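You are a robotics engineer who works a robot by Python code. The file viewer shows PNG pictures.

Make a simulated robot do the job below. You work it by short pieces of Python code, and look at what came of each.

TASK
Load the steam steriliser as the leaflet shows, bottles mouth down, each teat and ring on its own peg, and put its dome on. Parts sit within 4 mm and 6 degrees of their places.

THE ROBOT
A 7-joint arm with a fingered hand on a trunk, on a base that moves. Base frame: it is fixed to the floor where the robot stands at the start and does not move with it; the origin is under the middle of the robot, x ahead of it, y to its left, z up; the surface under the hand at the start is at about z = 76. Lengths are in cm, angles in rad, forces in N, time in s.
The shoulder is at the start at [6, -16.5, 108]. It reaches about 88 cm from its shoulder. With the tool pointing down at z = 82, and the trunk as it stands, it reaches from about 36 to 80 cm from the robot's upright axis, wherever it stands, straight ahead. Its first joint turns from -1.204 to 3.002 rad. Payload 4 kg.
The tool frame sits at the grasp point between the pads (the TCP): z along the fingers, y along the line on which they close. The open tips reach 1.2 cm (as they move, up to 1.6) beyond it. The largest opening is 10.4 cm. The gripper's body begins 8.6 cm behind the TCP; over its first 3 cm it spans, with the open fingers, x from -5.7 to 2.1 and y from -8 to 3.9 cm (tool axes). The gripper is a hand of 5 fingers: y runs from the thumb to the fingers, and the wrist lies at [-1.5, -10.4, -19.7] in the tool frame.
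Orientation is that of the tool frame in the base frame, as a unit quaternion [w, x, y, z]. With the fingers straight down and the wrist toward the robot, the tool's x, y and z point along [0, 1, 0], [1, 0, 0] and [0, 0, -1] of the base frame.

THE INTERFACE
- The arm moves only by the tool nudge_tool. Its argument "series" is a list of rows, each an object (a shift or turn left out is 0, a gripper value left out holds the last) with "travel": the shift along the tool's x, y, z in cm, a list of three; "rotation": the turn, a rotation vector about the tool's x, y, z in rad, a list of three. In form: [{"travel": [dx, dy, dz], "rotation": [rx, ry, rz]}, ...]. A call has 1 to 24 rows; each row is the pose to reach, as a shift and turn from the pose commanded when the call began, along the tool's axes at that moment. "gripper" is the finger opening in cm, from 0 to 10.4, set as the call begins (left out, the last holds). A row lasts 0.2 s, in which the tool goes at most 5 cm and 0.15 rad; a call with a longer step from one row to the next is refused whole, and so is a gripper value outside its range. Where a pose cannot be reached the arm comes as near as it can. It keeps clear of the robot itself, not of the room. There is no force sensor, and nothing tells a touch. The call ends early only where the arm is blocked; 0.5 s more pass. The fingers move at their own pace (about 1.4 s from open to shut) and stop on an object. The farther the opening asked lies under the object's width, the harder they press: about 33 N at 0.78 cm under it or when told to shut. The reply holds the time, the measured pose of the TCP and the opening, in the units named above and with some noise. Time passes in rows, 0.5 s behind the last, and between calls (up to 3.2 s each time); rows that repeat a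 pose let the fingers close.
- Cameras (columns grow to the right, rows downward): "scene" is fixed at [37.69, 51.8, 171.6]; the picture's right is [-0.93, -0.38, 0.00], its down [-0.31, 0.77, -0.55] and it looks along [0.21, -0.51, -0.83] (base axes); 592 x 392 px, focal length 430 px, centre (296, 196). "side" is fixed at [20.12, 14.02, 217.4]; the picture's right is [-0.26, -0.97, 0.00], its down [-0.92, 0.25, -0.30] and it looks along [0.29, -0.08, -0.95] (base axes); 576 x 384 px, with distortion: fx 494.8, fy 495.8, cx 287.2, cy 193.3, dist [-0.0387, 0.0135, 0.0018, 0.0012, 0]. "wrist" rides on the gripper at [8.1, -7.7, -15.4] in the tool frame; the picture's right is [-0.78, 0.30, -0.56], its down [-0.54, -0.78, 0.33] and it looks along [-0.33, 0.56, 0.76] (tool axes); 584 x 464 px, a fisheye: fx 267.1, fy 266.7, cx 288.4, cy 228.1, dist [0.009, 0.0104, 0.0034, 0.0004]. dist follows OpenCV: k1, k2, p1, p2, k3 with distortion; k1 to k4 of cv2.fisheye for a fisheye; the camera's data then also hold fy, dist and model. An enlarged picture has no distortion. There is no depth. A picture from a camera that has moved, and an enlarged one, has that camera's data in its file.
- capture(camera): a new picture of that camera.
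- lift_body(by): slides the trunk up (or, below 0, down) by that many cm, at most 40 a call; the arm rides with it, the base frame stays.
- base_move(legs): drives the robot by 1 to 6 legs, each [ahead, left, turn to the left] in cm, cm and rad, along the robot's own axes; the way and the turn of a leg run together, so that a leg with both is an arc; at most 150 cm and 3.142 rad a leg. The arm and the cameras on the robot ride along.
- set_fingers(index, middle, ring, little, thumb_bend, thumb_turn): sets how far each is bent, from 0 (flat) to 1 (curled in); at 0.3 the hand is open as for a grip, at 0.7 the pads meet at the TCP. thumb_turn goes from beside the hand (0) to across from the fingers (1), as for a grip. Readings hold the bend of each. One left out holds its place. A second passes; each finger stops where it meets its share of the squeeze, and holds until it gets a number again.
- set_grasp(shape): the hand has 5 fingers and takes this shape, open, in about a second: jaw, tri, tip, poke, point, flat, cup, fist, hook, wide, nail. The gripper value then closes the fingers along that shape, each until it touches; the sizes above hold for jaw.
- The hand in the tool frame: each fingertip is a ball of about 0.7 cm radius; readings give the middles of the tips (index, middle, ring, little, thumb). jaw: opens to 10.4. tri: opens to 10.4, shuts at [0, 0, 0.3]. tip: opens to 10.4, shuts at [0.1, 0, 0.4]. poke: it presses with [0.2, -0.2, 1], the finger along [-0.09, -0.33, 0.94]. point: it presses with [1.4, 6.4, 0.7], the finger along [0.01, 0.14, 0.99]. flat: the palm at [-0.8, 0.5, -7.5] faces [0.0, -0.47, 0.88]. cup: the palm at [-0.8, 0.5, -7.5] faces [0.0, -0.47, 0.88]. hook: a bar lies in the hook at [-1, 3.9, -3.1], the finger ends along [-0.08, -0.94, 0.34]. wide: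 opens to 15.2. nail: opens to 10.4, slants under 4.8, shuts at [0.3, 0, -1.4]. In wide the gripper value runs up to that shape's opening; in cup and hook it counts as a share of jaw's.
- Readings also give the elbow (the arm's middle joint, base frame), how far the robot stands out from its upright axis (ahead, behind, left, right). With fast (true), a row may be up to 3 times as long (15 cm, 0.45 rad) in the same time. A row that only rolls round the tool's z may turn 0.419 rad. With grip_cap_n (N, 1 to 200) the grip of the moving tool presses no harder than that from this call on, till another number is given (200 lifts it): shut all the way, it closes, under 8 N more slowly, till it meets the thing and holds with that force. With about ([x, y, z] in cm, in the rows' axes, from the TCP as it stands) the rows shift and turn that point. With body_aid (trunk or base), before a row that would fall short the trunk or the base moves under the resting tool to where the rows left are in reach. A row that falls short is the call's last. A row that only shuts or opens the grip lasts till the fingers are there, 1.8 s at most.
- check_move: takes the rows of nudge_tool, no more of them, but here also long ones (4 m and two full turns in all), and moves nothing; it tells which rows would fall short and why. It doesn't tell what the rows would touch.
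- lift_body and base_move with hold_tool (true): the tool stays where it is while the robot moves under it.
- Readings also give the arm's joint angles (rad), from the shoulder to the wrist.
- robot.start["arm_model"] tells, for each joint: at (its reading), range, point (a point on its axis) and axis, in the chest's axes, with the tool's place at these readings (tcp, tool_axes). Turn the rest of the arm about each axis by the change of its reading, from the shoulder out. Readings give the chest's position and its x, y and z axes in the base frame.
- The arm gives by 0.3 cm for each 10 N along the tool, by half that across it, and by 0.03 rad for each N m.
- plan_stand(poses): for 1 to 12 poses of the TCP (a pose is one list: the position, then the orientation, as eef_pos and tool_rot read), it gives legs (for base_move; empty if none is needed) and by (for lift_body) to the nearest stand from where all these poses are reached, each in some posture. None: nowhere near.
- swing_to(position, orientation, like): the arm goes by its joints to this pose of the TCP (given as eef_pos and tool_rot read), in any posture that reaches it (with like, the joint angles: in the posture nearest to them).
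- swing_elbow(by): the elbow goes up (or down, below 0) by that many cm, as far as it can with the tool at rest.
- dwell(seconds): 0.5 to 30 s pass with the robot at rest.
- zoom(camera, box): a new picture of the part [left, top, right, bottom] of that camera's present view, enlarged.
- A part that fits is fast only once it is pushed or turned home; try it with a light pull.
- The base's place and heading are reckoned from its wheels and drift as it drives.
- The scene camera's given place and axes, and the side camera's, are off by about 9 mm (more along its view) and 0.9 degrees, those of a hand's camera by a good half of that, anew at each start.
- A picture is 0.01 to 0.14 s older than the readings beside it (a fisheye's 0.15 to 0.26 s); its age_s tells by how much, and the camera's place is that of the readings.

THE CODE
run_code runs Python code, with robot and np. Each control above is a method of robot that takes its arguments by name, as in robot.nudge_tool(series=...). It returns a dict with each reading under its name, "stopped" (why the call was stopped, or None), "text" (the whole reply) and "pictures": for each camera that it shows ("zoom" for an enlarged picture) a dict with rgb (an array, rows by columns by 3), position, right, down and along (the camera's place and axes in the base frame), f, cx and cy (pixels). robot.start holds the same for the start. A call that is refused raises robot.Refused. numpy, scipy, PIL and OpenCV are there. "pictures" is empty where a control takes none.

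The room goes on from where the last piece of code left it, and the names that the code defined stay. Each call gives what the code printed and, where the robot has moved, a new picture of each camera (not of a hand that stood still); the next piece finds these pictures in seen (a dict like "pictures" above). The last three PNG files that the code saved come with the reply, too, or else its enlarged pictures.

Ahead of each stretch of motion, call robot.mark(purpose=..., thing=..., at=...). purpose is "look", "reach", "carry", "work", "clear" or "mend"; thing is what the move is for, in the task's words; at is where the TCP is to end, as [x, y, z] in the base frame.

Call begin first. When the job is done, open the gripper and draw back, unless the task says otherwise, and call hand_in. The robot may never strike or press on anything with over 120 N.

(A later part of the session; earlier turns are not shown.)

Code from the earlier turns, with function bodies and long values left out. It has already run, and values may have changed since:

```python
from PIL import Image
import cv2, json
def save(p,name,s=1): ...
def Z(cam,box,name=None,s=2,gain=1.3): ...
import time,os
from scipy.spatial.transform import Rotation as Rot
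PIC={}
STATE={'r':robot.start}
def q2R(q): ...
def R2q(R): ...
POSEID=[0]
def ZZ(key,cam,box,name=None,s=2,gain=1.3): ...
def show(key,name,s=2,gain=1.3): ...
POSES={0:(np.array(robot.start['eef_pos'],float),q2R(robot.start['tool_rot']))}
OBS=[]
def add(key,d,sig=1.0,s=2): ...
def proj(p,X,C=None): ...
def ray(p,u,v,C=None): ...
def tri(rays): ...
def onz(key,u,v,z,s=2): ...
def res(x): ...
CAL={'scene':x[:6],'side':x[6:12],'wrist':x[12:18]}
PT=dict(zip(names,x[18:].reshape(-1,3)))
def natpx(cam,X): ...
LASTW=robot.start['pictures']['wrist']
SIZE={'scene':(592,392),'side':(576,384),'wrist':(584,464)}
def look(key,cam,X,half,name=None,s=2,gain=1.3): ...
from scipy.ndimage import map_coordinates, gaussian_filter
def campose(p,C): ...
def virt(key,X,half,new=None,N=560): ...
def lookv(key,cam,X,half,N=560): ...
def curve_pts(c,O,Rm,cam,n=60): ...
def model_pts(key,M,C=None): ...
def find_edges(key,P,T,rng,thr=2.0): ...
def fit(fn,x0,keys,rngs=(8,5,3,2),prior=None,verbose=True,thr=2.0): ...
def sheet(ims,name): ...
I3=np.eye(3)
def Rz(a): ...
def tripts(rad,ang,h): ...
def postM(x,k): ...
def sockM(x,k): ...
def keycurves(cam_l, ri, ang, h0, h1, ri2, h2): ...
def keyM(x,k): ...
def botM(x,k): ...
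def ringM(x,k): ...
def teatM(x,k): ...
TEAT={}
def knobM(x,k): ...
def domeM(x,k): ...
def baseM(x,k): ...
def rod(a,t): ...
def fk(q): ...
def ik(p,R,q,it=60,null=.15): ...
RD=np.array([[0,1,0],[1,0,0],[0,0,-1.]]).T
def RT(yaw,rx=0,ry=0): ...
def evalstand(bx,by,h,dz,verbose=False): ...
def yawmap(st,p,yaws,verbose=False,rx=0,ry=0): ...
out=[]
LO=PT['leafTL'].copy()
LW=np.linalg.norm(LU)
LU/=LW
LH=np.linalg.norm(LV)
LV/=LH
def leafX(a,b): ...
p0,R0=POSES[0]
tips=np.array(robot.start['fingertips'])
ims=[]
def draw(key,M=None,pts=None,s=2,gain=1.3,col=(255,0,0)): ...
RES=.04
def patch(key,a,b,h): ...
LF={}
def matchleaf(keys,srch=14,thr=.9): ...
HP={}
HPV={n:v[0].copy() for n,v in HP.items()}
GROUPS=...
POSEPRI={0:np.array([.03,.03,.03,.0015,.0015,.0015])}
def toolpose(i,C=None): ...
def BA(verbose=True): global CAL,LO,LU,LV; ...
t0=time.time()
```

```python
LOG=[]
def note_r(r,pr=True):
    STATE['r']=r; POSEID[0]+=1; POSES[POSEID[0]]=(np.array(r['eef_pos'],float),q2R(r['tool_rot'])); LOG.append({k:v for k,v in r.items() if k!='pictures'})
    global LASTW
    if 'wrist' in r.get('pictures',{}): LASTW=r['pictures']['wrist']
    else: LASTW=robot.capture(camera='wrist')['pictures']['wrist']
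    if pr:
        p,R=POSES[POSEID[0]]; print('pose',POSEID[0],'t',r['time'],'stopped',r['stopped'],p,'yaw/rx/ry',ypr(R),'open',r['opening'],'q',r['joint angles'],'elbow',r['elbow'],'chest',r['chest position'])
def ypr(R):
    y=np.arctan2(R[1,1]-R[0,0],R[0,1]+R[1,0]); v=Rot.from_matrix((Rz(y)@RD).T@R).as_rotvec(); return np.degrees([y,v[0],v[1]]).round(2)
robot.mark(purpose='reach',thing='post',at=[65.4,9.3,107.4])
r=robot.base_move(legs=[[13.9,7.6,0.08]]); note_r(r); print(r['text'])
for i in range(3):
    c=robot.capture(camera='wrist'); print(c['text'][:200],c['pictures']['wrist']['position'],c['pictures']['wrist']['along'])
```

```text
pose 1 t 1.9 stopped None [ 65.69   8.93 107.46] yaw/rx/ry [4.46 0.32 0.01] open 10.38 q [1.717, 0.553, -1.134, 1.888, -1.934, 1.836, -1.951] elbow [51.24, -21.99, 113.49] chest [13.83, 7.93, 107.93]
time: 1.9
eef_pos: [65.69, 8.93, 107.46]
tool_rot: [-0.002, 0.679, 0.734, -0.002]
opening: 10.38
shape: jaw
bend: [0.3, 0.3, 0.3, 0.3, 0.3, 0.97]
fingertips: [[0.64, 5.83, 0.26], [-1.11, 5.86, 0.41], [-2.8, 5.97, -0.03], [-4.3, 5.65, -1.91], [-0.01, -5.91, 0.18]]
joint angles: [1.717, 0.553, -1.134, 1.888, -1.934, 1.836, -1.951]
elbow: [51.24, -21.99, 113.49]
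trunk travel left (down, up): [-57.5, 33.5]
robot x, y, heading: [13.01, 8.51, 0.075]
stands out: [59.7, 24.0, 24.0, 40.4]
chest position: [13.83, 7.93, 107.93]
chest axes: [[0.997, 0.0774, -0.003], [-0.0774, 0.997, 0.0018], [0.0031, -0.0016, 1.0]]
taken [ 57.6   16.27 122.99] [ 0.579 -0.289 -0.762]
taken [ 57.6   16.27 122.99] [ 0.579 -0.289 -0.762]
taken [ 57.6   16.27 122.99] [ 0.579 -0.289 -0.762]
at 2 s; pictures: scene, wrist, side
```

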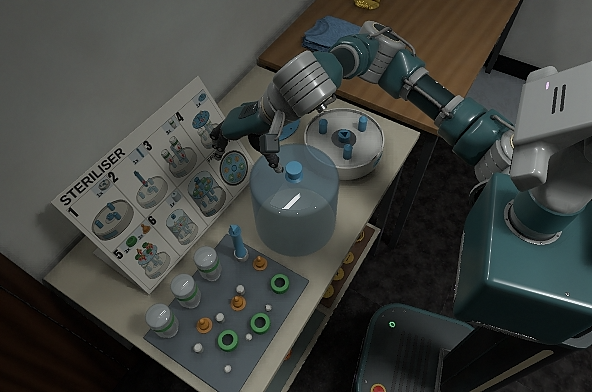

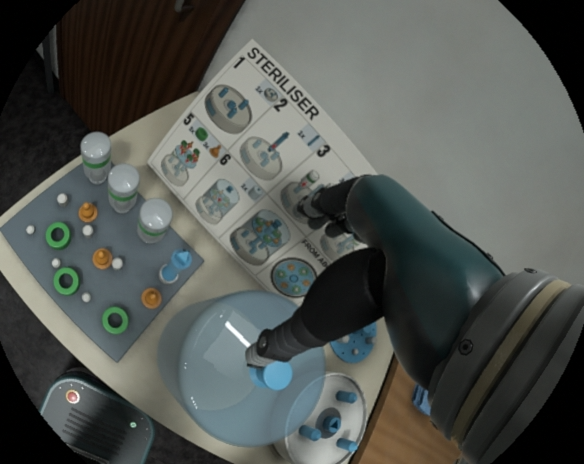

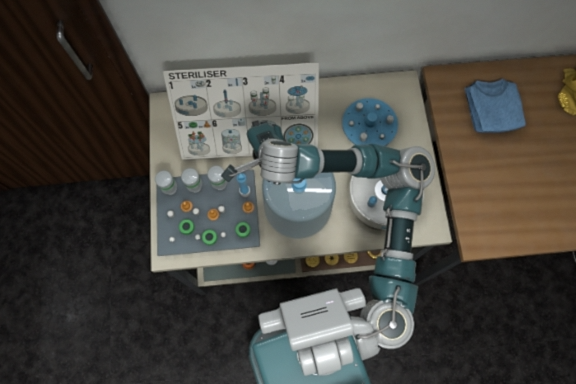

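```python
def pegM(x,k): return [([x[0],x[1],x[2]],I3,[('circ',x[3],0,'all'),('circ',x[4],x[5],'all'),('circ',x[4],x[6],(-60,60))])]
ims=[]
SH={}
for n,x0 in(('tp1',[.62,.9,-.35,-1.9]),('sp1',[.42,.72,-.3,-.75])):
    ks=[]
    for pre,cam in(('w1','wrist'),('sc','scene'),('si','side')):
        k=pre+'_'+n; lookv(k,cam,PT[n]-[0,0,.5],2,N=200); ks.append(k)
    x=fit(pegM,list(PT[n])+x0,ks[1:],rngs=(6,4,2),thr=1); print(n,x); SH[n[:2]]=x[3:]
    ims.append(np.hstack([draw(k,pegM(x,k),s=2.5,gain=1.1) for k in ks]))
Image.fromarray(np.vstack(ims)).save('a.png')
pid=POSEID[0]; p1,R1=POSES[pid]
for pre,cam in(('sc','scene'),('si','side')): lookv(pre+'_H1',cam,p1+R1@np.array([-1.3,-1.2,-12.5]),4,N=400)
sheet([draw(k,pts=[p1+R1@HPV['H_s%d'%i] for i in(1,2,3,4)],s=2,gain=2) for k in('sc_H1','si_H1')],'b.png')
```

```text
sc_tp1 n 139 / 140 med|r| 0.25
   si_tp1 n 140 / 140 med|r| 0.34
tp1 [66.789 37.412 78.504  0.626  0.889 -0.261 -1.874]
   sc_sp1 n 140 / 140 med|r| 0.35
   si_sp1 n 140 / 140 med|r| 0.28
sp1 [59.395 38.626 77.311  0.471  0.74  -0.275 -0.276]
at 2 s; pictures: a.png, b.png
```

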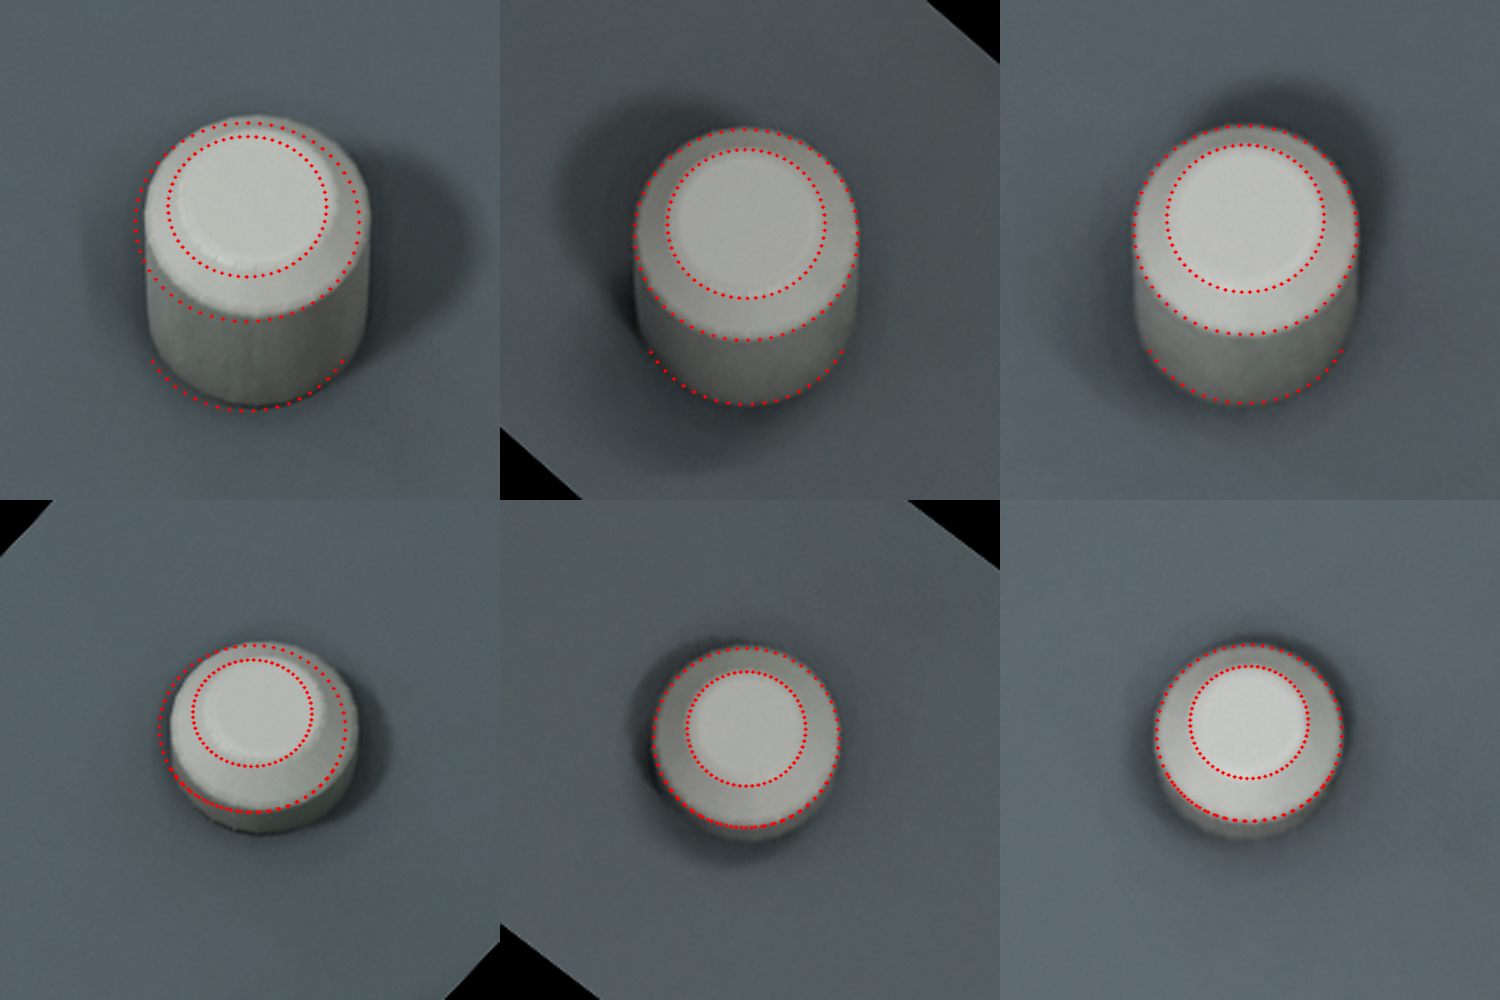

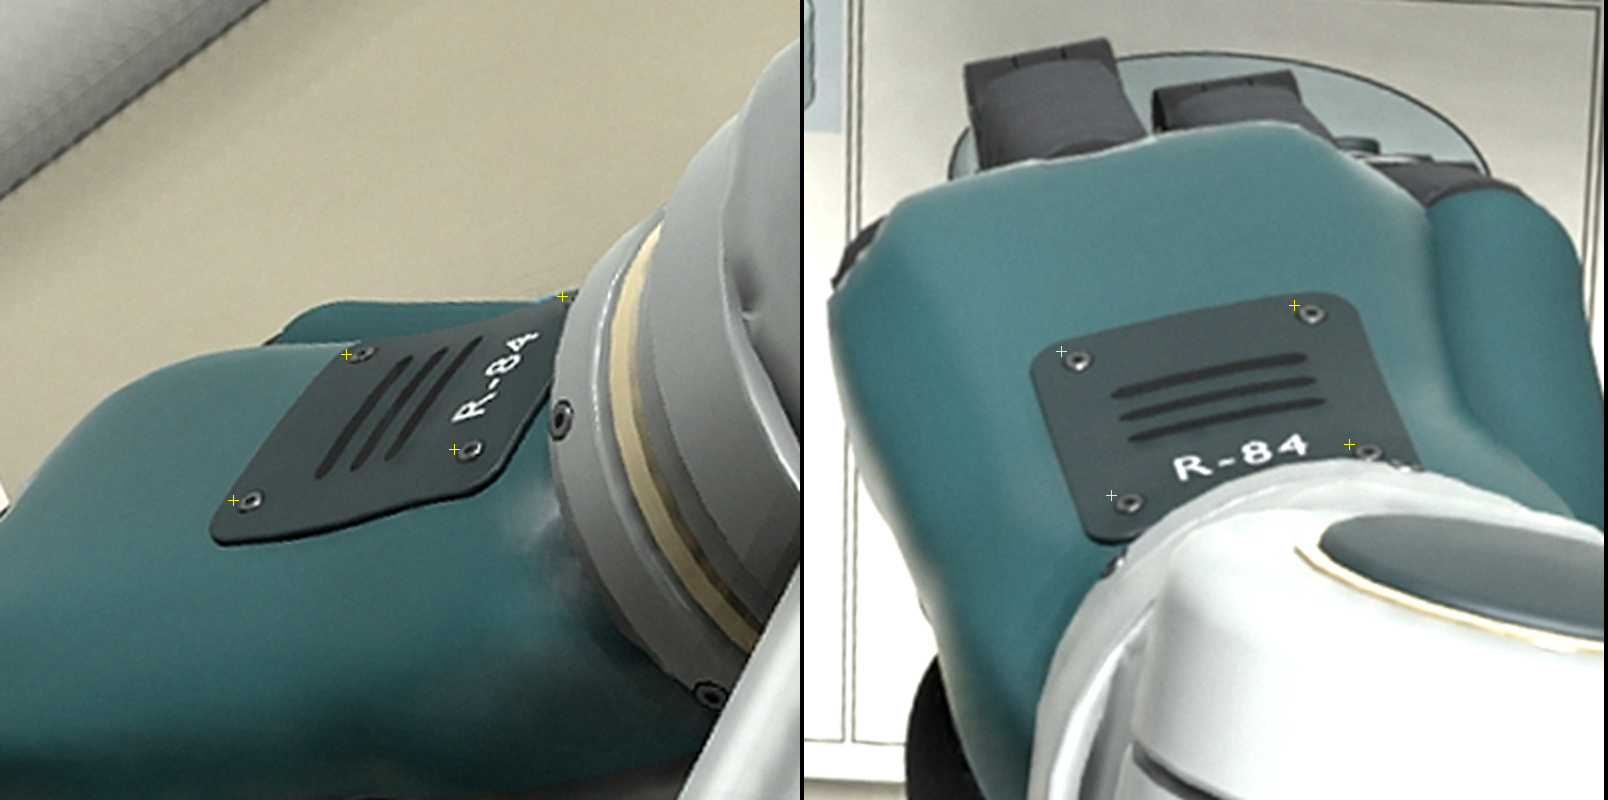

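```python
def edge_score(key,P,T,sh):
    p=PIC[key]
    if 'g' not in p: p['g']=gaussian_filter(p['rgb'].astype(np.float32),(0.9,0.9,0))
    g=p['g']; gx=np.gradient(g,axis=1); gy=np.gradient(g,axis=0)
    uv=proj(p,P); t=proj(p,P+.01*T)-uv; t/=np.linalg.norm(t,axis=1)[:,None]+1e-12; n=np.stack([t[:,1],-t[:,0]],1)
    s=np.arange(-sh,sh+1); DU,DV=np.meshgrid(s,s); H,W=g.shape[:2]
    U=np.clip((uv[:,0,None,None]+DU).astype(int),0,W-1); V=np.clip((uv[:,1,None,None]+DV).astype(int),0,H-1)
    m=np.linalg.norm(gx[V,U]*n[:,0,None,None,None]+gy[V,U]*n[:,1,None,None,None],axis=-1)
    sc=np.sqrt(np.minimum(m,12)).mean(0); j,i=np.unravel_index(sc.argmax(),sc.shape); return np.array([s[i],s[j]]),sc.max()
def measure(key,X,cs,sh=.5,Rm=I3,thr=1.5):
    p=PIC[key]; pos,R=campose(p,CAL); X=np.array(X,float); d=(X-pos)@R[:,2]; px=d/p['f']
    duv,sc=edge_score(key,*model_pts(key,[(X,Rm,cs)]),int(min(45,sh/px)))
    fn=lambda x,k:[(X+R[:,0]*x[0]+R[:,1]*x[1],Rm,cs)]
    x=fit(fn,duv*px,[key],rngs=(3,2),verbose=False,thr=thr); M=fn(x,key); P,T=model_pts(key,M); e,n,ok=find_edges(key,P,T,2,thr)
    r=((proj(p,P)-e)*n).sum(1); q=(ok&(abs(r)<max(1.0,.03/px))).mean()
    return proj(p,M[0][0]),q,x,M,px
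LM={}
for i in(1,2,3):
    LM['Ctp%d'%i]=(PT['tp%d'%i]+[0,0,-.1],[('circ',.89,0,'all'),('circ',.626,.26,'all')],2)
    LM['Csp%d'%i]=(PT['sp%d'%i]+[0,0,-.2],[('circ',.74,0,'all'),('circ',.471,.275,'all')],2)
    LM['Cring%d'%i]=(PT['ring%d'%i].copy(),[('circ',1.215,0,'near'),('circ',2.095,-.08,'far')],3.2)
    LM['Cteat%d'%i]=(np.r_[TEAT[i][:2]+[-.07,-.48],76.8],[('circ',1.704,0,(-140,140)),('circ',1.14,.14,'near')],2.8)
LM['Cpost']=(np.array([68.14,14.62,89.07]),[('circ',1.35,0,(-120,120))],2.4)
LM['Chold']=(np.array([68.14,14.62,78.5]),[('circ',1.597,0,(-120,120))],2.6)
LM['Csock']=(np.array([56.5,-25.2,83.45]),[('circ',1.597,0,'all'),('circ',3.397,-1.89,(-150,150))],4.3)
LM['Cknob']=(np.array([60.17,.4,97.8]),[('circ',1.782,0,(60,300)),('circ',1.987,-2.9,(-95,95))],3.8)
LM['Chub']=(PT['hub']-[0,0,.1],[('circ',1.55,0,(80,280)),('circ',1.6,-4.05,(-80,80))],4.3)
for n,v in LM.items(): PT[n]=v[0].copy()
def visible(cam,X):
    uv,d=natpx(cam,X); W,H=SIZE[cam]
    return 12<uv[0]<W-12 and 12<uv[1]<H-12 and (cam!='wrist' or np.hypot(uv[0]-288,uv[1]-228)<285)
def landmarks(cam,names=None,qmin=.72,pr=True,sh=.5):
    out=[];ims=[]
    for n in names or LM:
        if not visible(cam,PT[n]): continue
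        k='%s%d_%s'%(cam[:2],POSEID[0],n)
        try: lookv(k,cam,PT[n],LM[n][2],N=220)
        except robot.Refused as e: continue
        uv,q,x,M,px=measure(k,PT[n],LM[n][1],sh); out.append('%s %.2f(%.2f,%.2f)%s'%(n,q,x[0],x[1],'' if q>qmin else 'X')); ims.append(draw(k,M,s=1,gain=1.1,col=(255,0,0) if q>qmin else (255,255,0)))
        d=np.linalg.norm(campose(PIC[k],CAL)[0]-PT[n])
        if q>qmin: OBS[:]=[o for o in OBS if not(o[0]==k and o[1]==n)]; OBS.append((k,n,uv[0],uv[1],max(.012,.0002*d*(2 if cam=='wrist' else 1))/px))
    if pr: print(cam,' '.join(out))
    return ims
def grid(ims,name,n=8):
    ims=list(ims)
    while len(ims)%n: ims.append(ims[0]*0)
    Image.fromarray(np.vstack([np.hstack(ims[i:i+n]) for i in range(0,len(ims),n)])).save(name)
def wristleaf():
    ks=[]
    for i,(a,b) in enumerate([(10.5,9),(31.5,9),(10.5,22),(31.5,22)]):
        if visible('wrist',leafX(a,b)): k='wr%d_L%d'%(POSEID[0],i); look(k,'wrist',leafX(a,b),10); ks.append(k)
    print('leaf',matchleaf(ks))
ims=landmarks('wrist')+landmarks('scene')+landmarks('side'); grid(ims,'a.png'); wristleaf()
```

```text
wrist Ctp1 0.98(0.06,-0.10) Csp1 0.93(0.11,-0.06) Cring1 0.95(0.13,-0.01) Cteat1 0.91(0.08,-0.01) Ctp2 0.97(0.03,-0.12) Csp2 0.91(0.12,-0.05) Cring2 1.00(0.12,0.03) Cteat2 0.87(0.09,-0.06) Ctp3 1.00(0.03,-0.11) Csp3 0.99(0.12,-0.03) Cring3 0.97(0.11,0.04) Cteat3 0.89(-0.04,-0.14) Cpost 0.97(-0.08,-0.14) Chold 1.00(-0.04,-0.14) Csock 0.92(-0.23,-0.06) Cknob 0.70(-0.17,-0.05)X Chub 0.19(0.50,-0.42)X
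scene Ctp1 1.00(-0.03,0.00) Csp1 1.00(-0.03,-0.03) Cring1 0.90(-0.01,-0.01) Cteat1 0.96(0.06,0.00) Ctp2 1.00(-0.02,0.03) Csp2 0.99(-0.03,-0.03) Cring2 1.00(0.00,-0.01) Cteat2 0.95(0.03,-0.01) Ctp3 0.99(0.01,0.01) Csp3 0.97(-0.01,-0.01) Cring3 1.00(0.01,0.03) Cteat3 0.96(0.02,0.01) Cpost 1.00(-0.00,0.00) Chold 1.00(0.02,-0.01) Csock 0.86(0.01,0.00) Cknob 0.87(-0.00,-0.05) Chub 0.32(-0.38,0.35)X
side Ctp1 0.98(-0.04,-0.02) Csp1 1.00(-0.02,-0.04) Cring1 1.00(0.02,0.01) Cteat1 1.00(0.04,0.06) Ctp2 1.00(-0.06,0.01) Csp2 0.98(-0.01,-0.03) Cring2 1.00(0.03,0.02) Cteat2 1.00(0.03,0.04) Ctp3 1.00(-0.02,0.02) Csp3 1.00(-0.02,-0.01) Cring3 1.00(0.00,0.03) Cteat3 1.00(0.01,0.02) Cpost 0.97(-0.00,0.00) Chold 1.00(0.01,0.02) Csock 0.46(0.02,0.00)X Cknob 0.56(0.01,-0.02)X Chub 0.63(-0.05,0.01)X
leaf 40
at 2 s; pictures: a.png
```

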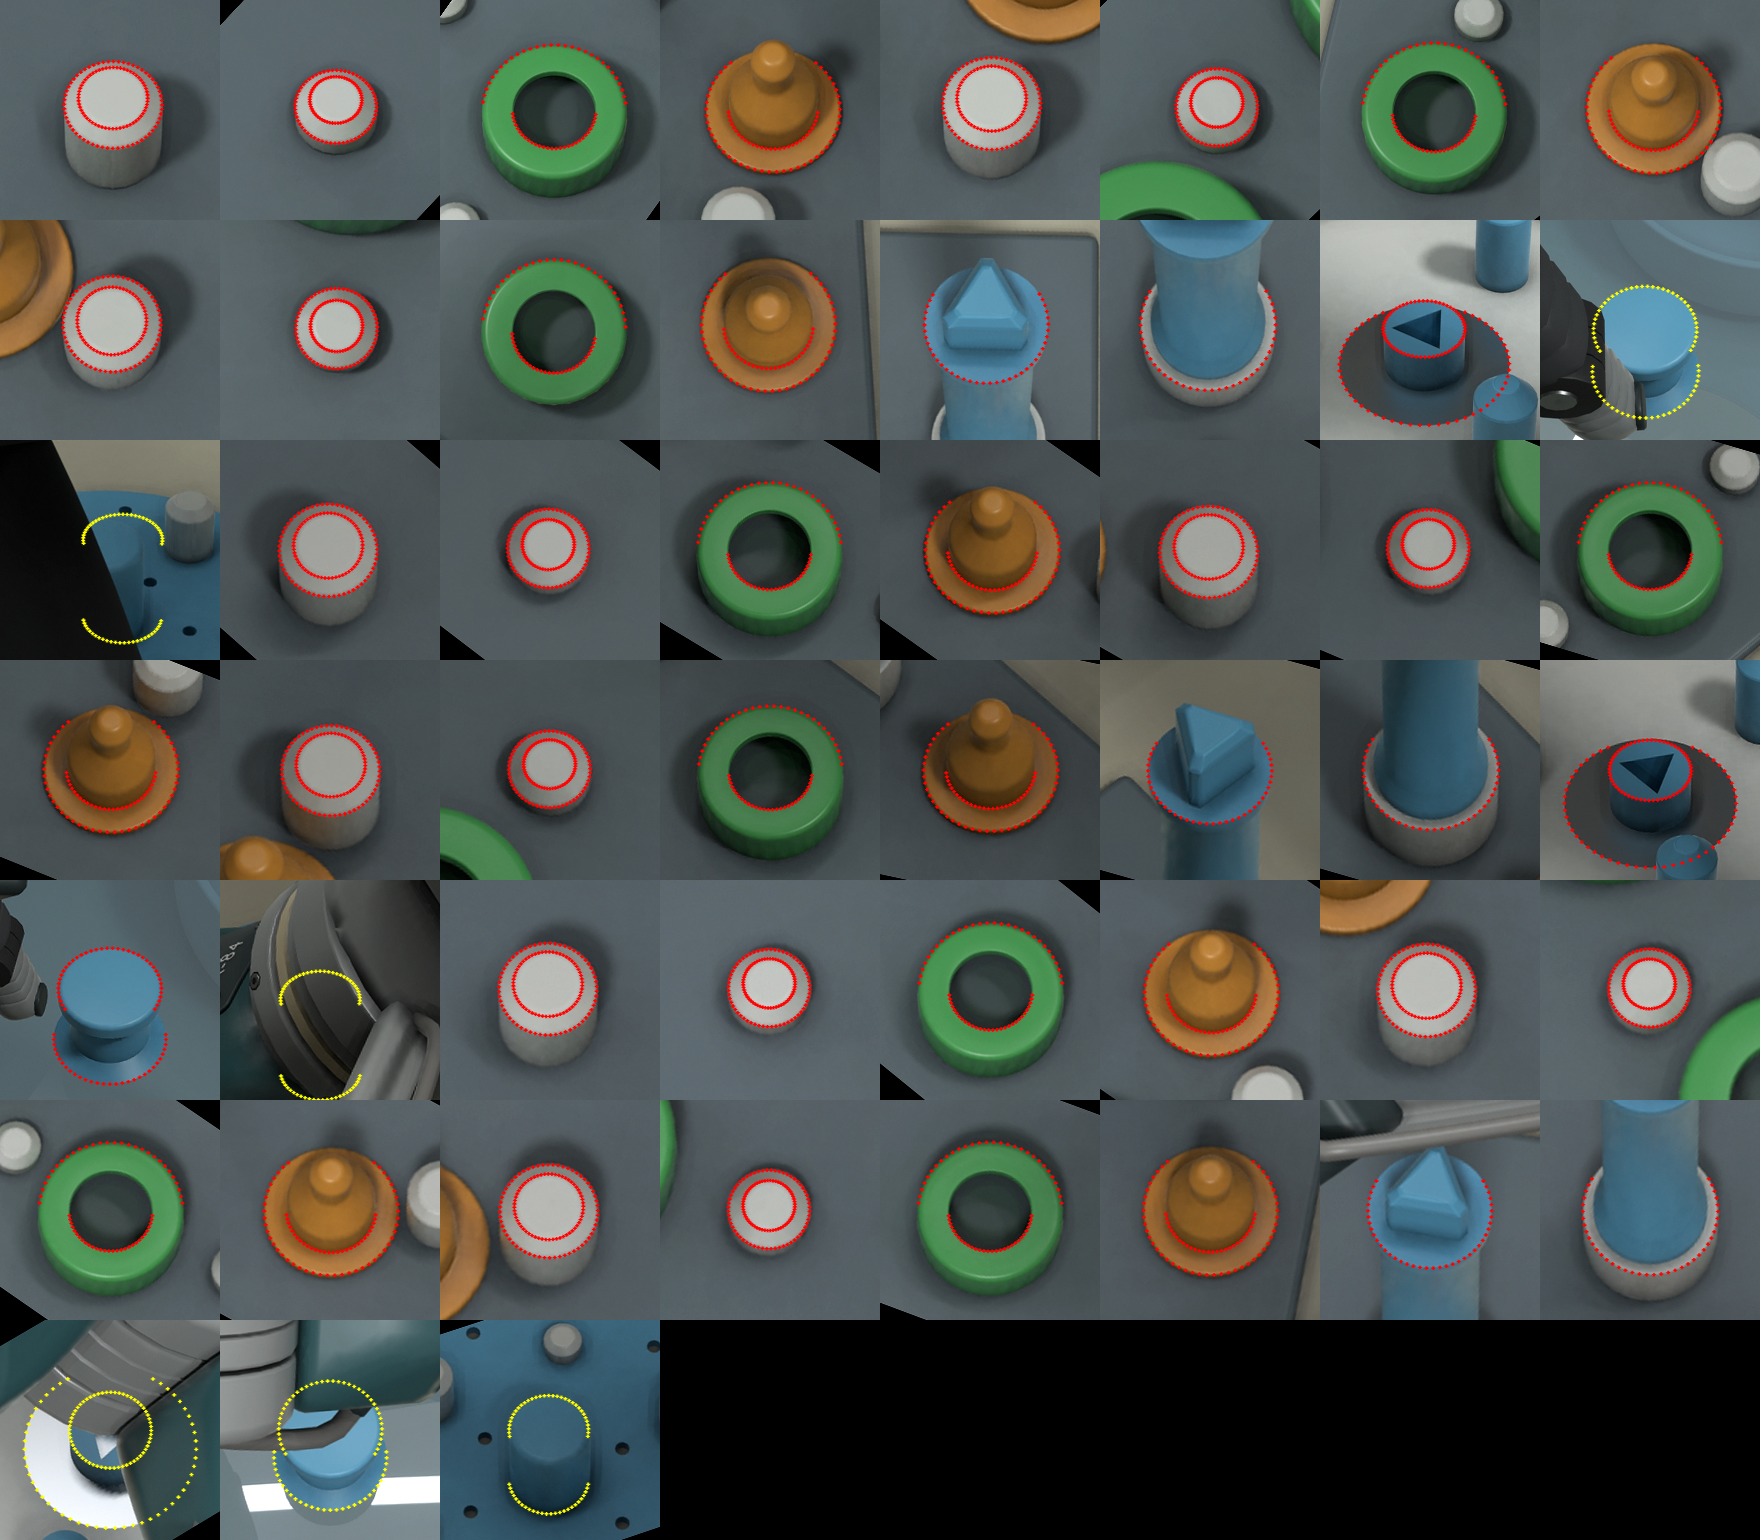

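```python
def addlm(k,n,qmin=.65):
    uv,q,x,M,px=measure(k,PT[n],LM[n][1],.3); d=np.linalg.norm(campose(PIC[k],CAL)[0]-PT[n])
    if q>qmin: OBS[:]=[o for o in OBS if not(o[0]==k and o[1]==n)]; OBS.append((k,n,uv[0],uv[1],max(.012,.0002*d*(2 if PIC[k]['cam']=='wrist' else 1))/px))
    return round(q,2)
print([addlm(k,n) for k,n in [('w0_r%d'%i,'Cring%d'%i) for i in(1,2,3)]+[('w0_t%d'%i,'Cteat%d'%i) for i in(1,2,3)]+[('w0_key','Cpost'),('w0_post','Chold'),('w0_kn','Cknob'),('si_kn','Cknob'),('si_sock','Csock')]])
drop={'post','knob'}|{a+str(i) for a in('tp','sp','ring','teat') for i in(1,2,3)}
OBS[:]=[o for o in OBS if o[1] not in drop]
add('sc_H1',dict(H_s1=(250,500),H_s2=(361,354),H_s4=(469,450)),.8);add('si_H1',dict(H_s1=(274,358),H_s2=(507,313),H_s3=(564,452),H_s4=(326,503)),.8)
GROUPS=[[a+str(i) for i in(1,2,3)] for a in('Ctp','Csp','Cring','Cteat')]+[['h%d'%i for i in range(1,7)]+['i1','i3','i4','i6']]
POSEPRI[0]=np.array([.5,.5,.03,.0015,.0015,.008])
def BA(verbose=True,last=3):
    global CAL,LO,LU,LV
    views={}
    for o in OBS: views.setdefault(o[1],set()).add((PIC[o[0]]['cam'],PIC[o[0]]['pose'] if PIC[o[0]]['cam']=='wrist' else 0))
    wn=sorted(n for n in views if n not in HP and len(views[n])>1); hn=sorted(n for n in views if n in HP)
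    for n in wn:
        if n not in PT: PT[n]=tri([ray(PIC[o[0]],o[2],o[3]) for o in OBS if o[1]==n])
    al=wn+hn; ix={n:i for i,n in enumerate(al)}; oo=[o for o in OBS if o[1] in ix]; N=len(oo); ps=[PIC[o[0]] for o in oo]
    pids=sorted({p['pose'] for p,o in zip(ps,oo) if p['cam']=='wrist' or o[1] in HP}); cams=['scene','side','wrist']; ck=cams+[('pose',i) for i in pids]; nc=6*len(ck)
    ci=np.array([cams.index(p['cam']) for p in ps]); pi=np.array([pids.index(p['pose']) if p['pose'] in pids else 0 for p in ps]); xi=np.array([ix[o[1]] for o in oo]); ish=xi>=len(wn); isw=ci==2
    def orth(p):
        U,_,Vt=np.linalg.svd(np.stack([p['right'],p['down'],p['along']],1)); return U@Vt
    Rn=np.array([orth(p) for p in ps]); Pn=np.array([p['position'] for p in ps],float); Rv=np.array([p.get('Rv',I3) for p in ps]); F=np.array([p['f'] for p in ps]); CC=np.array([[p['cx'],p['cy']] for p in ps])
    Tp=np.array([POSES[p['pose']][0] for p in ps]); Tr=np.array([POSES[p['pose']][1] for p in ps]); UV=np.array([o[2:4] for o in oo]); SG=np.array([o[4] for o in oo])
    mv=lambda A,v:np.einsum('nij,nj->ni',A,v)
    def rep(c,d,X):
        pos=Pn+mv(Rn,c[:,:3]); R=Rn@Rot.from_rotvec(c[:,3:]).as_matrix(); dR=Rot.from_rotvec(d[:,3:]).as_matrix()
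        pos=np.where(isw[:,None],Tp+mv(dR,pos-Tp)+d[:,:3],pos); R=np.where(isw[:,None,None],dR@R,R)@Rv
        X=np.where(ish[:,None],Tp+d[:,:3]+mv(dR@Tr,X),X); y=np.einsum('nji,nj->ni',R,X-pos)
        return (F[:,None]*y[:,:2]/y[:,2:]+CC-UV)/SG[:,None]
    s=np.array([.5,.5,1.1,.009,.009,.009]); pri=np.concatenate([s,s,s*.55]+[POSEPRI.get(i,np.array([.04,.04,.04,.002,.002,.002])) for i in pids])
    x=np.r_[np.concatenate([CAL.get(k,np.zeros(6)) for k in ck]),np.array([PT[n] for n in wn]+[HPV.get(n,HP[n][0]) for n in hn]).ravel()]; n=len(x); li=[ix[m] for m in wn if m in LF]
    for it in range(12):
        c=x[:18].reshape(3,6)[ci]; d=x[18:nc].reshape(-1,6)[pi]; X=x[nc:].reshape(-1,3); r=rep(c,d,X[xi]); J=np.zeros((N,2,n)); k=np.arange(N)
        for j in range(6):
            e=np.zeros(6); e[j]=1e-6; J[k,:,6*ci+j]=(rep(c+e,d,X[xi])-r)/1e-6; J[k,:,18+6*pi+j]=(rep(c,d+e,X[xi])-r)/1e-6
            if j<3: J[k,:,nc+3*xi+j]=(rep(c,d,X[xi]+e[:3])-r)/1e-6
        w=1/np.sqrt(1+(r**2).sum(1)/(50 if it<2 else 6)); A=[(J*w[:,None,None]).reshape(-1,n)]; b=[(r*w[:,None]).ravel()]
        A.append(np.eye(n)[:nc]/pri[:,None]); b.append(x[:nc]/pri)
        for m in hn: sg=np.ones(3)*HP[m][1]; A.append(np.eye(n)[nc+3*ix[m]:nc+3*ix[m]+3]/sg[:,None]); b.append((X[ix[m]]-HP[m][0])/sg)
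        for g in GROUPS:
            I=np.array([ix[m] for m in g if m in ix]); M=np.zeros((len(I),n)); M[:,nc+3*I+2]=(np.eye(len(I))-1/len(I))/.02; A.append(M); b.append(M@x)
        L=X[li]-X[li].mean(0); Vt=np.linalg.svd(L,full_matrices=False)[2]; B=np.c_[np.ones(len(L)),L@Vt[:2].T]; Pm=np.eye(len(L))-B@np.linalg.pinv(B); M=np.zeros((len(L),n))
        for j in range(3): M[:,nc+3*np.array(li)+j]=Pm*Vt[2,j]/.03
        A.append(M); b.append(M@x); A=np.vstack(A); b=np.concatenate(b); Hh=A.T@A; dx=-np.linalg.solve(Hh,A.T@b); x=x+dx
        if abs(dx).max()<3e-4 and it>2: break
    C={k:x[6*i:6*i+6] for i,k in enumerate(ck)}; CAL={**CAL,**C}; X=x[nc:].reshape(-1,3)
    for m in wn: PT[m]=X[ix[m]].copy()
    for m in hn: HPV[m]=X[ix[m]].copy()
    L=X[li]; c=L.mean(0); nrm=np.linalg.svd(L-c)[2][2]; LO=LO-nrm*((LO-c)@nrm); LU=LU-nrm*(LU@nrm); LU/=np.linalg.norm(LU); LV=LV-nrm*(LV@nrm); LV-=LU*(LV@LU); LV/=np.linalg.norm(LV)
    sd=np.sqrt(np.diag(np.linalg.inv(Hh)))
    if verbose:
        print('it',it,'cost',(b**2).sum(),'n',len(b))
        for i,k in enumerate(ck):
            if i<3 or i>=len(ck)-last: print(k,C[k][:3],np.round(C[k][3:]*1000,1),'sd',sd[6*i:6*i+3],np.round(sd[6*i+3:6*i+6]*1000,1))
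        bad=[(o[0],o[1],np.round(v,1).tolist()) for o,v in zip(oo,r) if abs(v).max()>3.5]
        if bad: print('  bad',bad[-12:])
t0=time.time();BA();print(time.time()-t0)
for n in LM: print(n,PT[n])
print(HPV, PT['h1'],PT['hub'])
```

```text
[np.float64(1.0), np.float64(0.98), np.float64(1.0), np.float64(0.97), np.float64(0.89), np.float64(0.97), np.float64(1.0), np.float64(0.92), np.float64(0.89), np.float64(0.94), np.float64(0.84)]
it 9 cost 95.6994275616831 n 791
scene [0.247 0.173 2.227] [  3.5 -16.6   2.7] sd [0.202 0.167 0.367] [2.  2.4 2.9]
side [ 0.108 -0.329 -0.345] [10.1 -4.  -2.1] sd [0.22  0.269 0.556] [2.3 1.7 3.2]
wrist [0.089 0.221 0.07 ] [-4.7 -5.2  1.6] sd [0.054 0.066 0.101] [2.5 2.3 2.7]
('pose', 0) [0.113 0.117 0.011] [-0.4 -0.3  0.2] sd [0.087 0.08  0.026] [1.2 1.2 1.9]
('pose', 1) [-0.001  0.002 -0.017] [ 1.5  0.7 -0.8] sd [0.04  0.04  0.031] [1.2 1.2 1.9]
  bad [('w0_L3', 'L52', [-2.7, -3.5])]
0.28102993965148926
Ctp1 [66.935 37.54  78.274]
Csp1 [59.533 38.748 77.084]
Cring1 [61.878 33.75  78.378]
Cteat1 [68.388 32.675 76.793]
Ctp2 [65.728 30.142 78.274]
Csp2 [58.327 31.35  77.083]
Cring2 [57.123 27.892 78.381]
Cteat2 [63.837 25.472 76.794]
Ctp3 [64.52  22.743 78.275]
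Csp3 [57.12  23.951 77.083]
Cring3 [56.855 18.029 78.383]
Cteat3 [63.356 14.948 76.796]
Cpost [68.277 14.743 89.11 ]
Chold [68.275 14.745 78.573]
Csock [ 56.691 -25.082  83.387]
Cknob [60.306  0.512 97.872]
Chub [ 80.312 -28.72   80.609]
{'F0_0': array([0.624, 5.851, 0.231]), 'F4_0': array([ 0.013, -5.929,  0.206]), 'H_s1': array([ -0.179,   0.061, -11.524]), 'H_s2': array([ -2.596,   0.054, -11.492]), 'H_s3': array([ -2.589,  -2.411, -13.362]), 'H_s4': array([ -0.173,  -2.428, -13.348])} [ 87.795 -29.875  76.527] [ 80.53  -28.58   80.658]
at 2 s; pictures: none, as the robot has not moved
```

```python
from scipy.interpolate import CubicSpline
from scipy.ndimage import gaussian_filter1d
CMD=[POSES[POSEID[0]][0].copy(),RT(4.45,.2,0)]
def plan(wps,v=4.0,w=.13,blend=2.0,start=None,vend=None,acc=1.3):
    # wps: list of (p,R) ; polyline, corners rounded, smooth speed profile; returns list of poses
    p0,R0=start or CMD; P=[np.array(p0,float)]+[np.array(p,float) for p,_ in wps]; Rs=[R0]+[R for _,R in wps]
    V=[Rot.from_matrix(R@R0.T).as_rotvec() for R in Rs]; Y=np.c_[np.array(P),np.array(V)*v/w]
    seg=np.maximum(np.linalg.norm(np.diff(Y[:,:3],axis=0),axis=1),np.linalg.norm(np.diff(Y[:,3:],axis=0),axis=1))+1e-6; S=np.r_[0,np.cumsum(seg)]; n=max(50,int(S[-1]/.05)); s=np.linspace(0,S[-1],n)
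    D=np.stack([np.interp(s,S,Y[:,j]) for j in range(6)],1)
    if len(wps)>1 and blend>0:
        k=min(n-1,int(4*blend/(s[1]-s[0]))); E=np.vstack([2*D[0]-D[k:0:-1],D,2*D[-1]-D[-2:-k-2:-1]]); D=gaussian_filter1d(E,blend/(s[1]-s[0]),axis=0,truncate=3.9)[k:k+n]
    ds=np.maximum(np.linalg.norm(np.diff(D[:,:3],axis=0),axis=1),np.linalg.norm(np.diff(D[:,3:],axis=0),axis=1)); s=np.r_[0,np.cumsum(ds)]; L=s[-1]
    vel=np.minimum(v,np.minimum(np.sqrt(2*acc*s+.3),np.sqrt(2*acc*.7*(L-s)+.1)))
    if vend: vel=np.minimum(vel,vend[0]+np.maximum(0,L-s-vend[1])*.6)
    t=np.r_[0,np.cumsum(ds/((vel[1:]+vel[:-1])/2))]; N=max(1,int(np.ceil(t[-1]-1e-6))); tt=np.arange(1,N+1)/N*t[-1]
    O=np.stack([np.interp(tt,t,D[:,j]) for j in range(6)],1); out=[(o[:3],Rot.from_rotvec(o[3:]*w/v).as_matrix()@R0) for o in O]; out[-1]=(P[-1],Rs[-1]); return out
def rows_of(poses):
    p0,R0=CMD; return [{'travel':[float(a) for a in R0.T@(p-p0)],'rotation':[float(a) for a in Rot.from_matrix(R0.T@R).as_rotvec()]} for p,R in poses]
def run(poses,pr=True,**kw):
    while poses:
        ch,poses=poses[:24],poses[24:]
        r=robot.nudge_tool(series=rows_of(ch),**kw); CMD[:]=[ch[-1][0].copy(),ch[-1][1].copy()]; note_r(r,pr and not poses)
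        p,R=POSES[POSEID[0]]; e=p-CMD[0]
        if r['stopped'] or np.linalg.norm(e)>1.5: print('!!',r['text']); return r
    if pr: print('   err',e,np.degrees(Rot.from_matrix(R@CMD[1].T).as_rotvec()).round(2),'bend',r['bend'],'tips',r['fingertips'])
    return r
def check(poses):
    idx=np.unique(np.linspace(0,len(poses)-1,min(24,len(poses))).round().astype(int)); t=robot.check_move(series=rows_of([poses[i] for i in idx]))['text']; print('check:',len(poses),'rows;',t); return t
def go(wps,**kw):
    pk={k:kw.pop(k) for k in('v','w','blend','vend','acc') if k in kw}; return run(plan(wps,**pk),**kw)
Rg=RT(4.5); post=PT['Cpost'].copy(); OFF=np.array([-.24,.08,0])
pg=np.r_[post[:2],87.8]-Rg@OFF
ps=plan([(pg+[0,0,11],Rg),(pg+[0,0,5.2],Rg)]); check(ps+[(pg,Rg)])
robot.mark(purpose='reach',thing='post',at=pg.tolist())
r=robot.set_grasp(shape='tri'); note_r(r); print(r['fingertips'],r['bend'])
r=run(ps,gripper=4.6)
```

```text
check: 9 rows; every row is in reach
fingertips at the last pose, as now bent (base frame): [[73.8, 16.0, 87.5], [74.0, 14.3, 87.4], [74.2, 12.6, 87.8], [74.1, 11.1, 89.7], [62.2, 14.5, 87.6]]
pose 2 t 2.9 stopped None [ 65.68   8.89 107.49] yaw/rx/ry [4.46 0.24 0.09] open 10.21 q [1.717, 0.555, -1.134, 1.888, -1.934, 1.836, -1.95] elbow [51.24, -21.99, 113.49] chest [13.84, 7.93, 107.93]
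[[0.93, 5.79, 0.23], [-0.93, 5.93, 0.42], [-2.52, -0.65, -5.36], [-3.6, -0.89, -5.35], [-0.01, -5.91, 0.18]] [0.31, 0.3, 0.93, 0.91, 0.3, 0.97]
pose 3 t 5.7 stopped None [68.17 15.01 92.94] yaw/rx/ry [4.46 0.24 0.09] open 4.6 q [1.546, 0.456, -1.396, 1.873, -2.18, 1.607, -1.791] elbow [53.13, -18.76, 107.9] chest [13.87, 8.13, 108.11]
   err [-0.008  0.034 -0.06 ] [ 0.07  0.25 -0.04] bend [0.52, 0.53, 0.95, 0.96, 0.51, 1.0] tips [[0.85, 2.98, 0.37], [-0.86, 3.01, 0.4], [-2.54, -0.69, -5.54], [-3.61, -0.83, -6.08], [-0.01, -2.97, 0.21]]
at 6 s; pictures: scene, wrist, side
```

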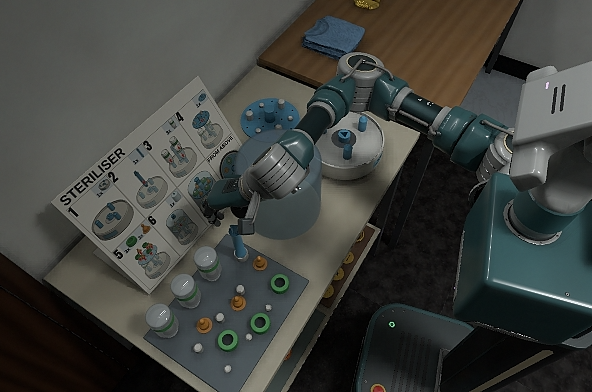

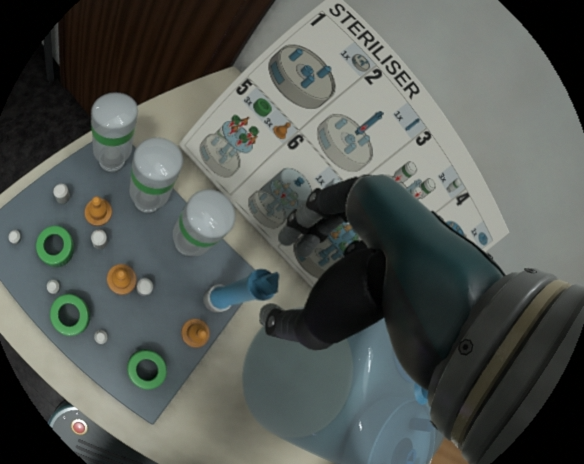

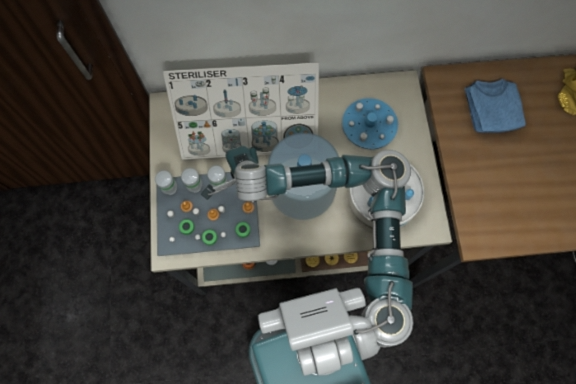

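```python
ZZ('t1','scene',[190,90,400,270],'a.png',gain=1.6);ZZ('t2','side',[215,115,395,245],'b.png');ZZ('t3','wrist',[220,290,470,464],'c.png')
```

```text
at 6 s; pictures: a.png, b.png, c.png
```

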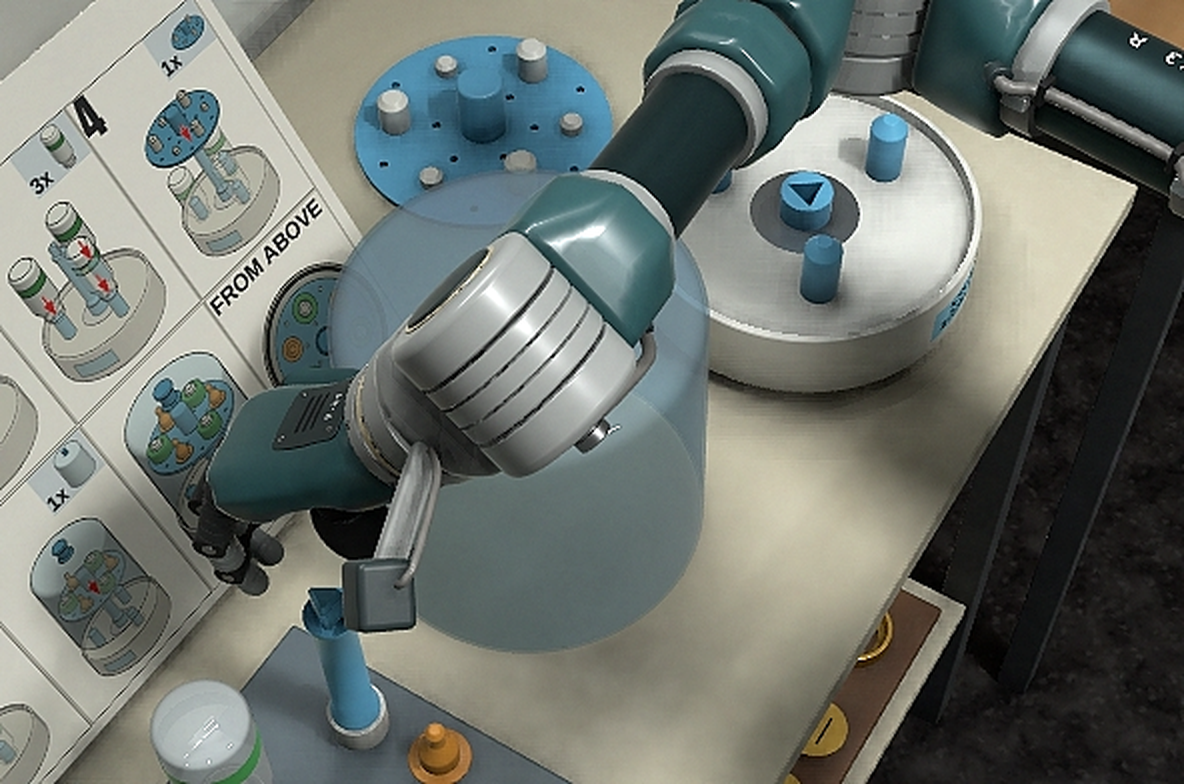

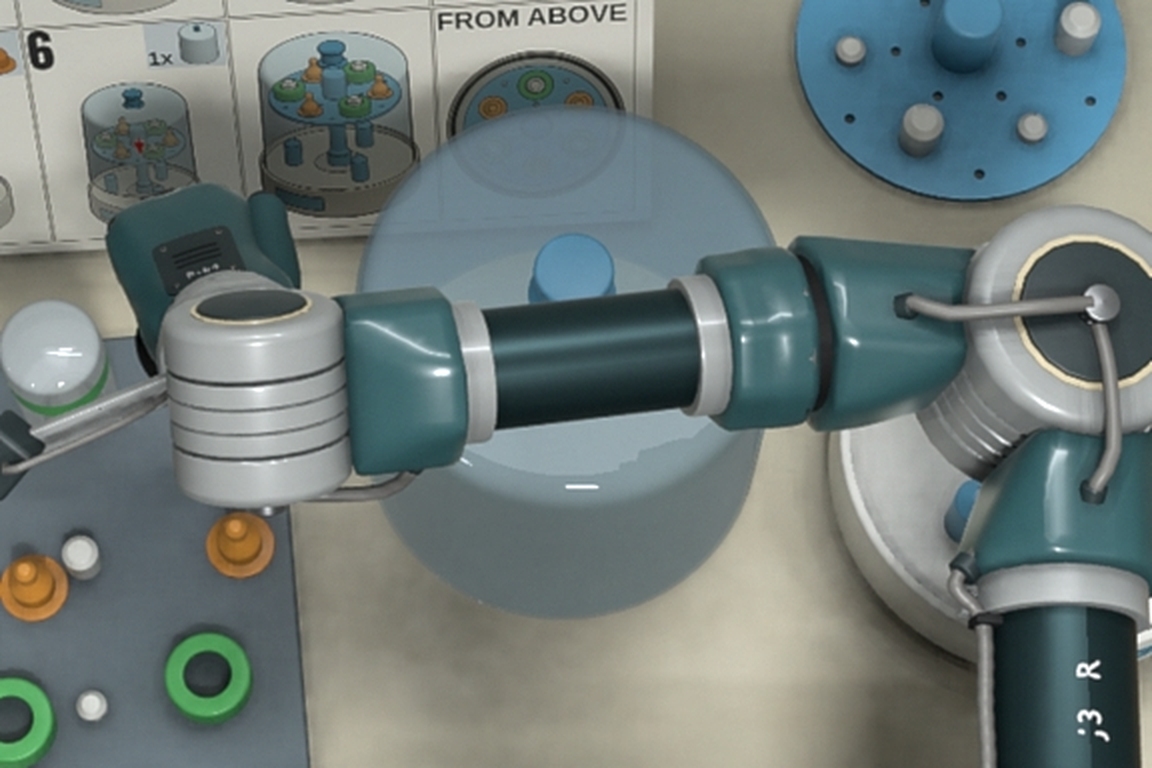

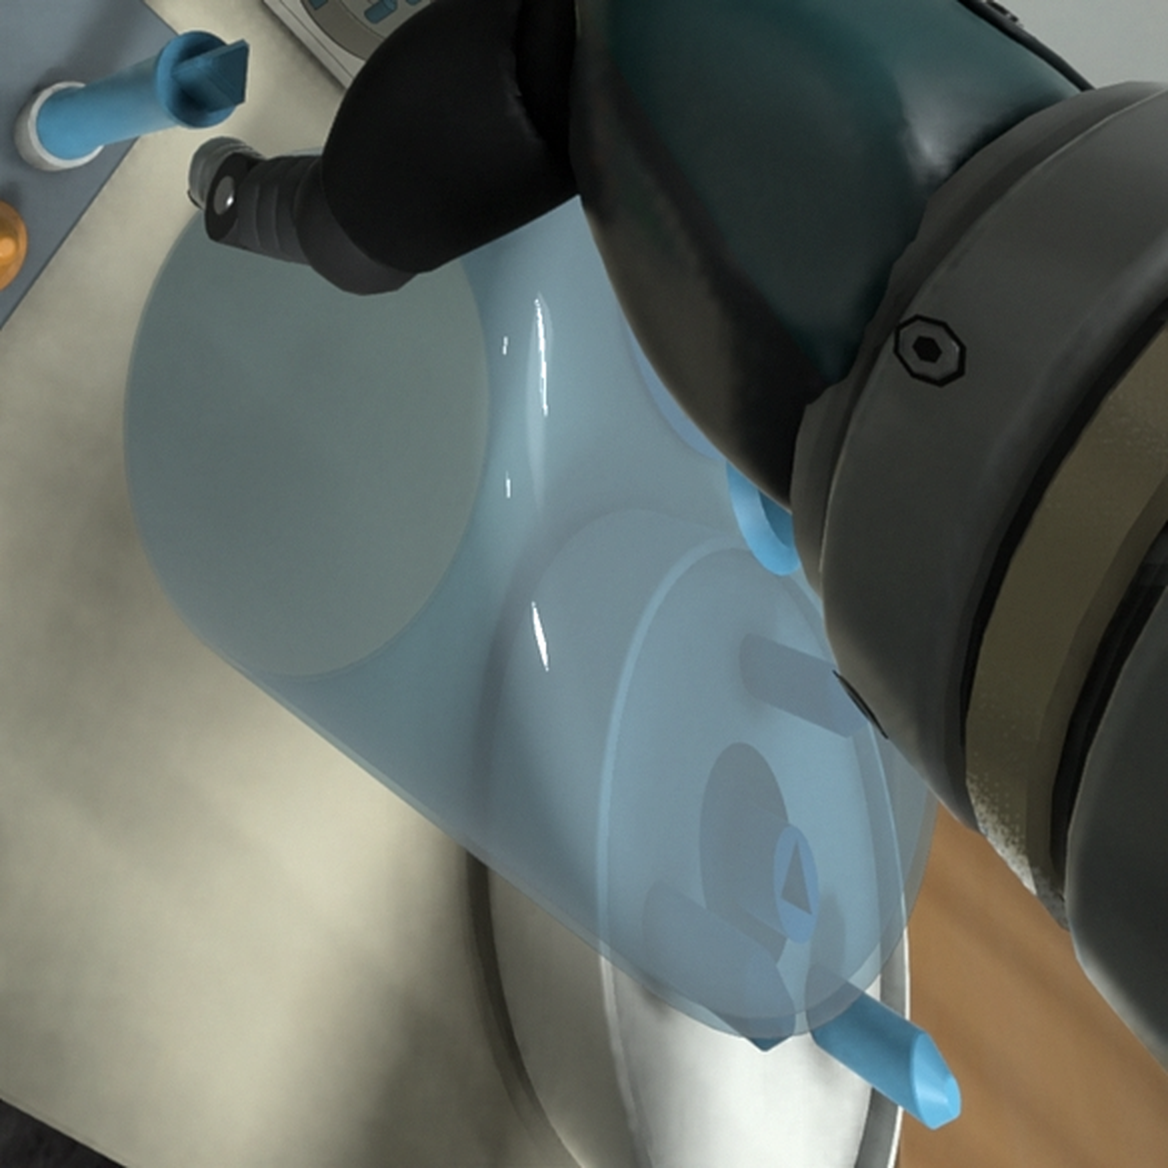

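```python
c=onz('t2',574,272,97.9); print(c)
for k,cm in(('sc_do2','scene'),('si_do2','side')): lookv(k,cm,[c[0],c[1],86],15,N=480)
def domeM2(x,k): return [([x[0],x[1],x[2]],Rot.from_rotvec([x[3],x[4],0]).as_matrix(),[('circ',10.1,-.35,(-70,70)),('sil',10.1,2,15),('circ',9.68,18.2,(120,240))]+([('circ',1.782,21.65,(100,260))] if k[:2]=='si' else []))]
xd2=fit(domeM2,[c[0],c[1],76.2,0,0],['sc_do2','si_do2'],rngs=(6,4,2));print('dome',xd2)
sheet([draw(k,domeM2(xd2,k),s=1.6) for k in('sc_do2','si_do2')],'a.png')
for n in('Cknob',): LM.pop(n)
ims=landmarks('wrist')+landmarks('scene',['Csock','Chub','Cpost','Cteat3']); grid(ims,'b.png'); wristleaf()
pid=POSEID[0]; p1,R1=toolpose(pid)
for pre,cam in(('sc','scene'),('si','side')): lookv(pre+'_H%d'%pid,cam,p1+R1@np.array([-1.3,-1.2,-12.5]),4,N=400)
sheet([draw(k+'_H%d'%pid,pts=[p1+R1@HPV['H_s%d'%i] for i in(1,2,3,4)],s=2,gain=2) for k in('sc','si')],'c.png')
```

```text
[65.324 -2.32  97.9  ]
   sc_do2 n 52 / 71 med|r| 0.61
   si_do2 n 89 / 97 med|r| 0.36
dome [65.45  -2.381 76.276 -0.006 -0.008]
wrist Ctp1 0.97(-0.07,0.12) Csp1 0.94(-0.10,0.06) Cring1 1.00(-0.11,0.10) Cteat1 0.93(-0.05,0.15) Ctp2 0.99(-0.06,0.14) Csp2 0.84(-0.13,0.04) Cring2 1.00(-0.14,-0.01) Cteat2 0.92(-0.04,0.16) Ctp3 1.00(0.04,0.16) Csp3 0.99(-0.12,-0.09) Cring3 1.00(0.09,-0.13) Cteat3 0.88(0.18,0.02) Cpost 0.97(0.16,0.09) Chold 1.00(0.17,0.08) Chub 0.12(1.28,0.57)X
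scene Csock 0.86(-0.01,0.01) Chub 0.69(-0.22,0.07)X Cpost 0.65(-0.01,0.01)X Cteat3 0.92(0.01,0.01)
leaf 32
at 6 s; pictures: a.png, b.png, c.png
```

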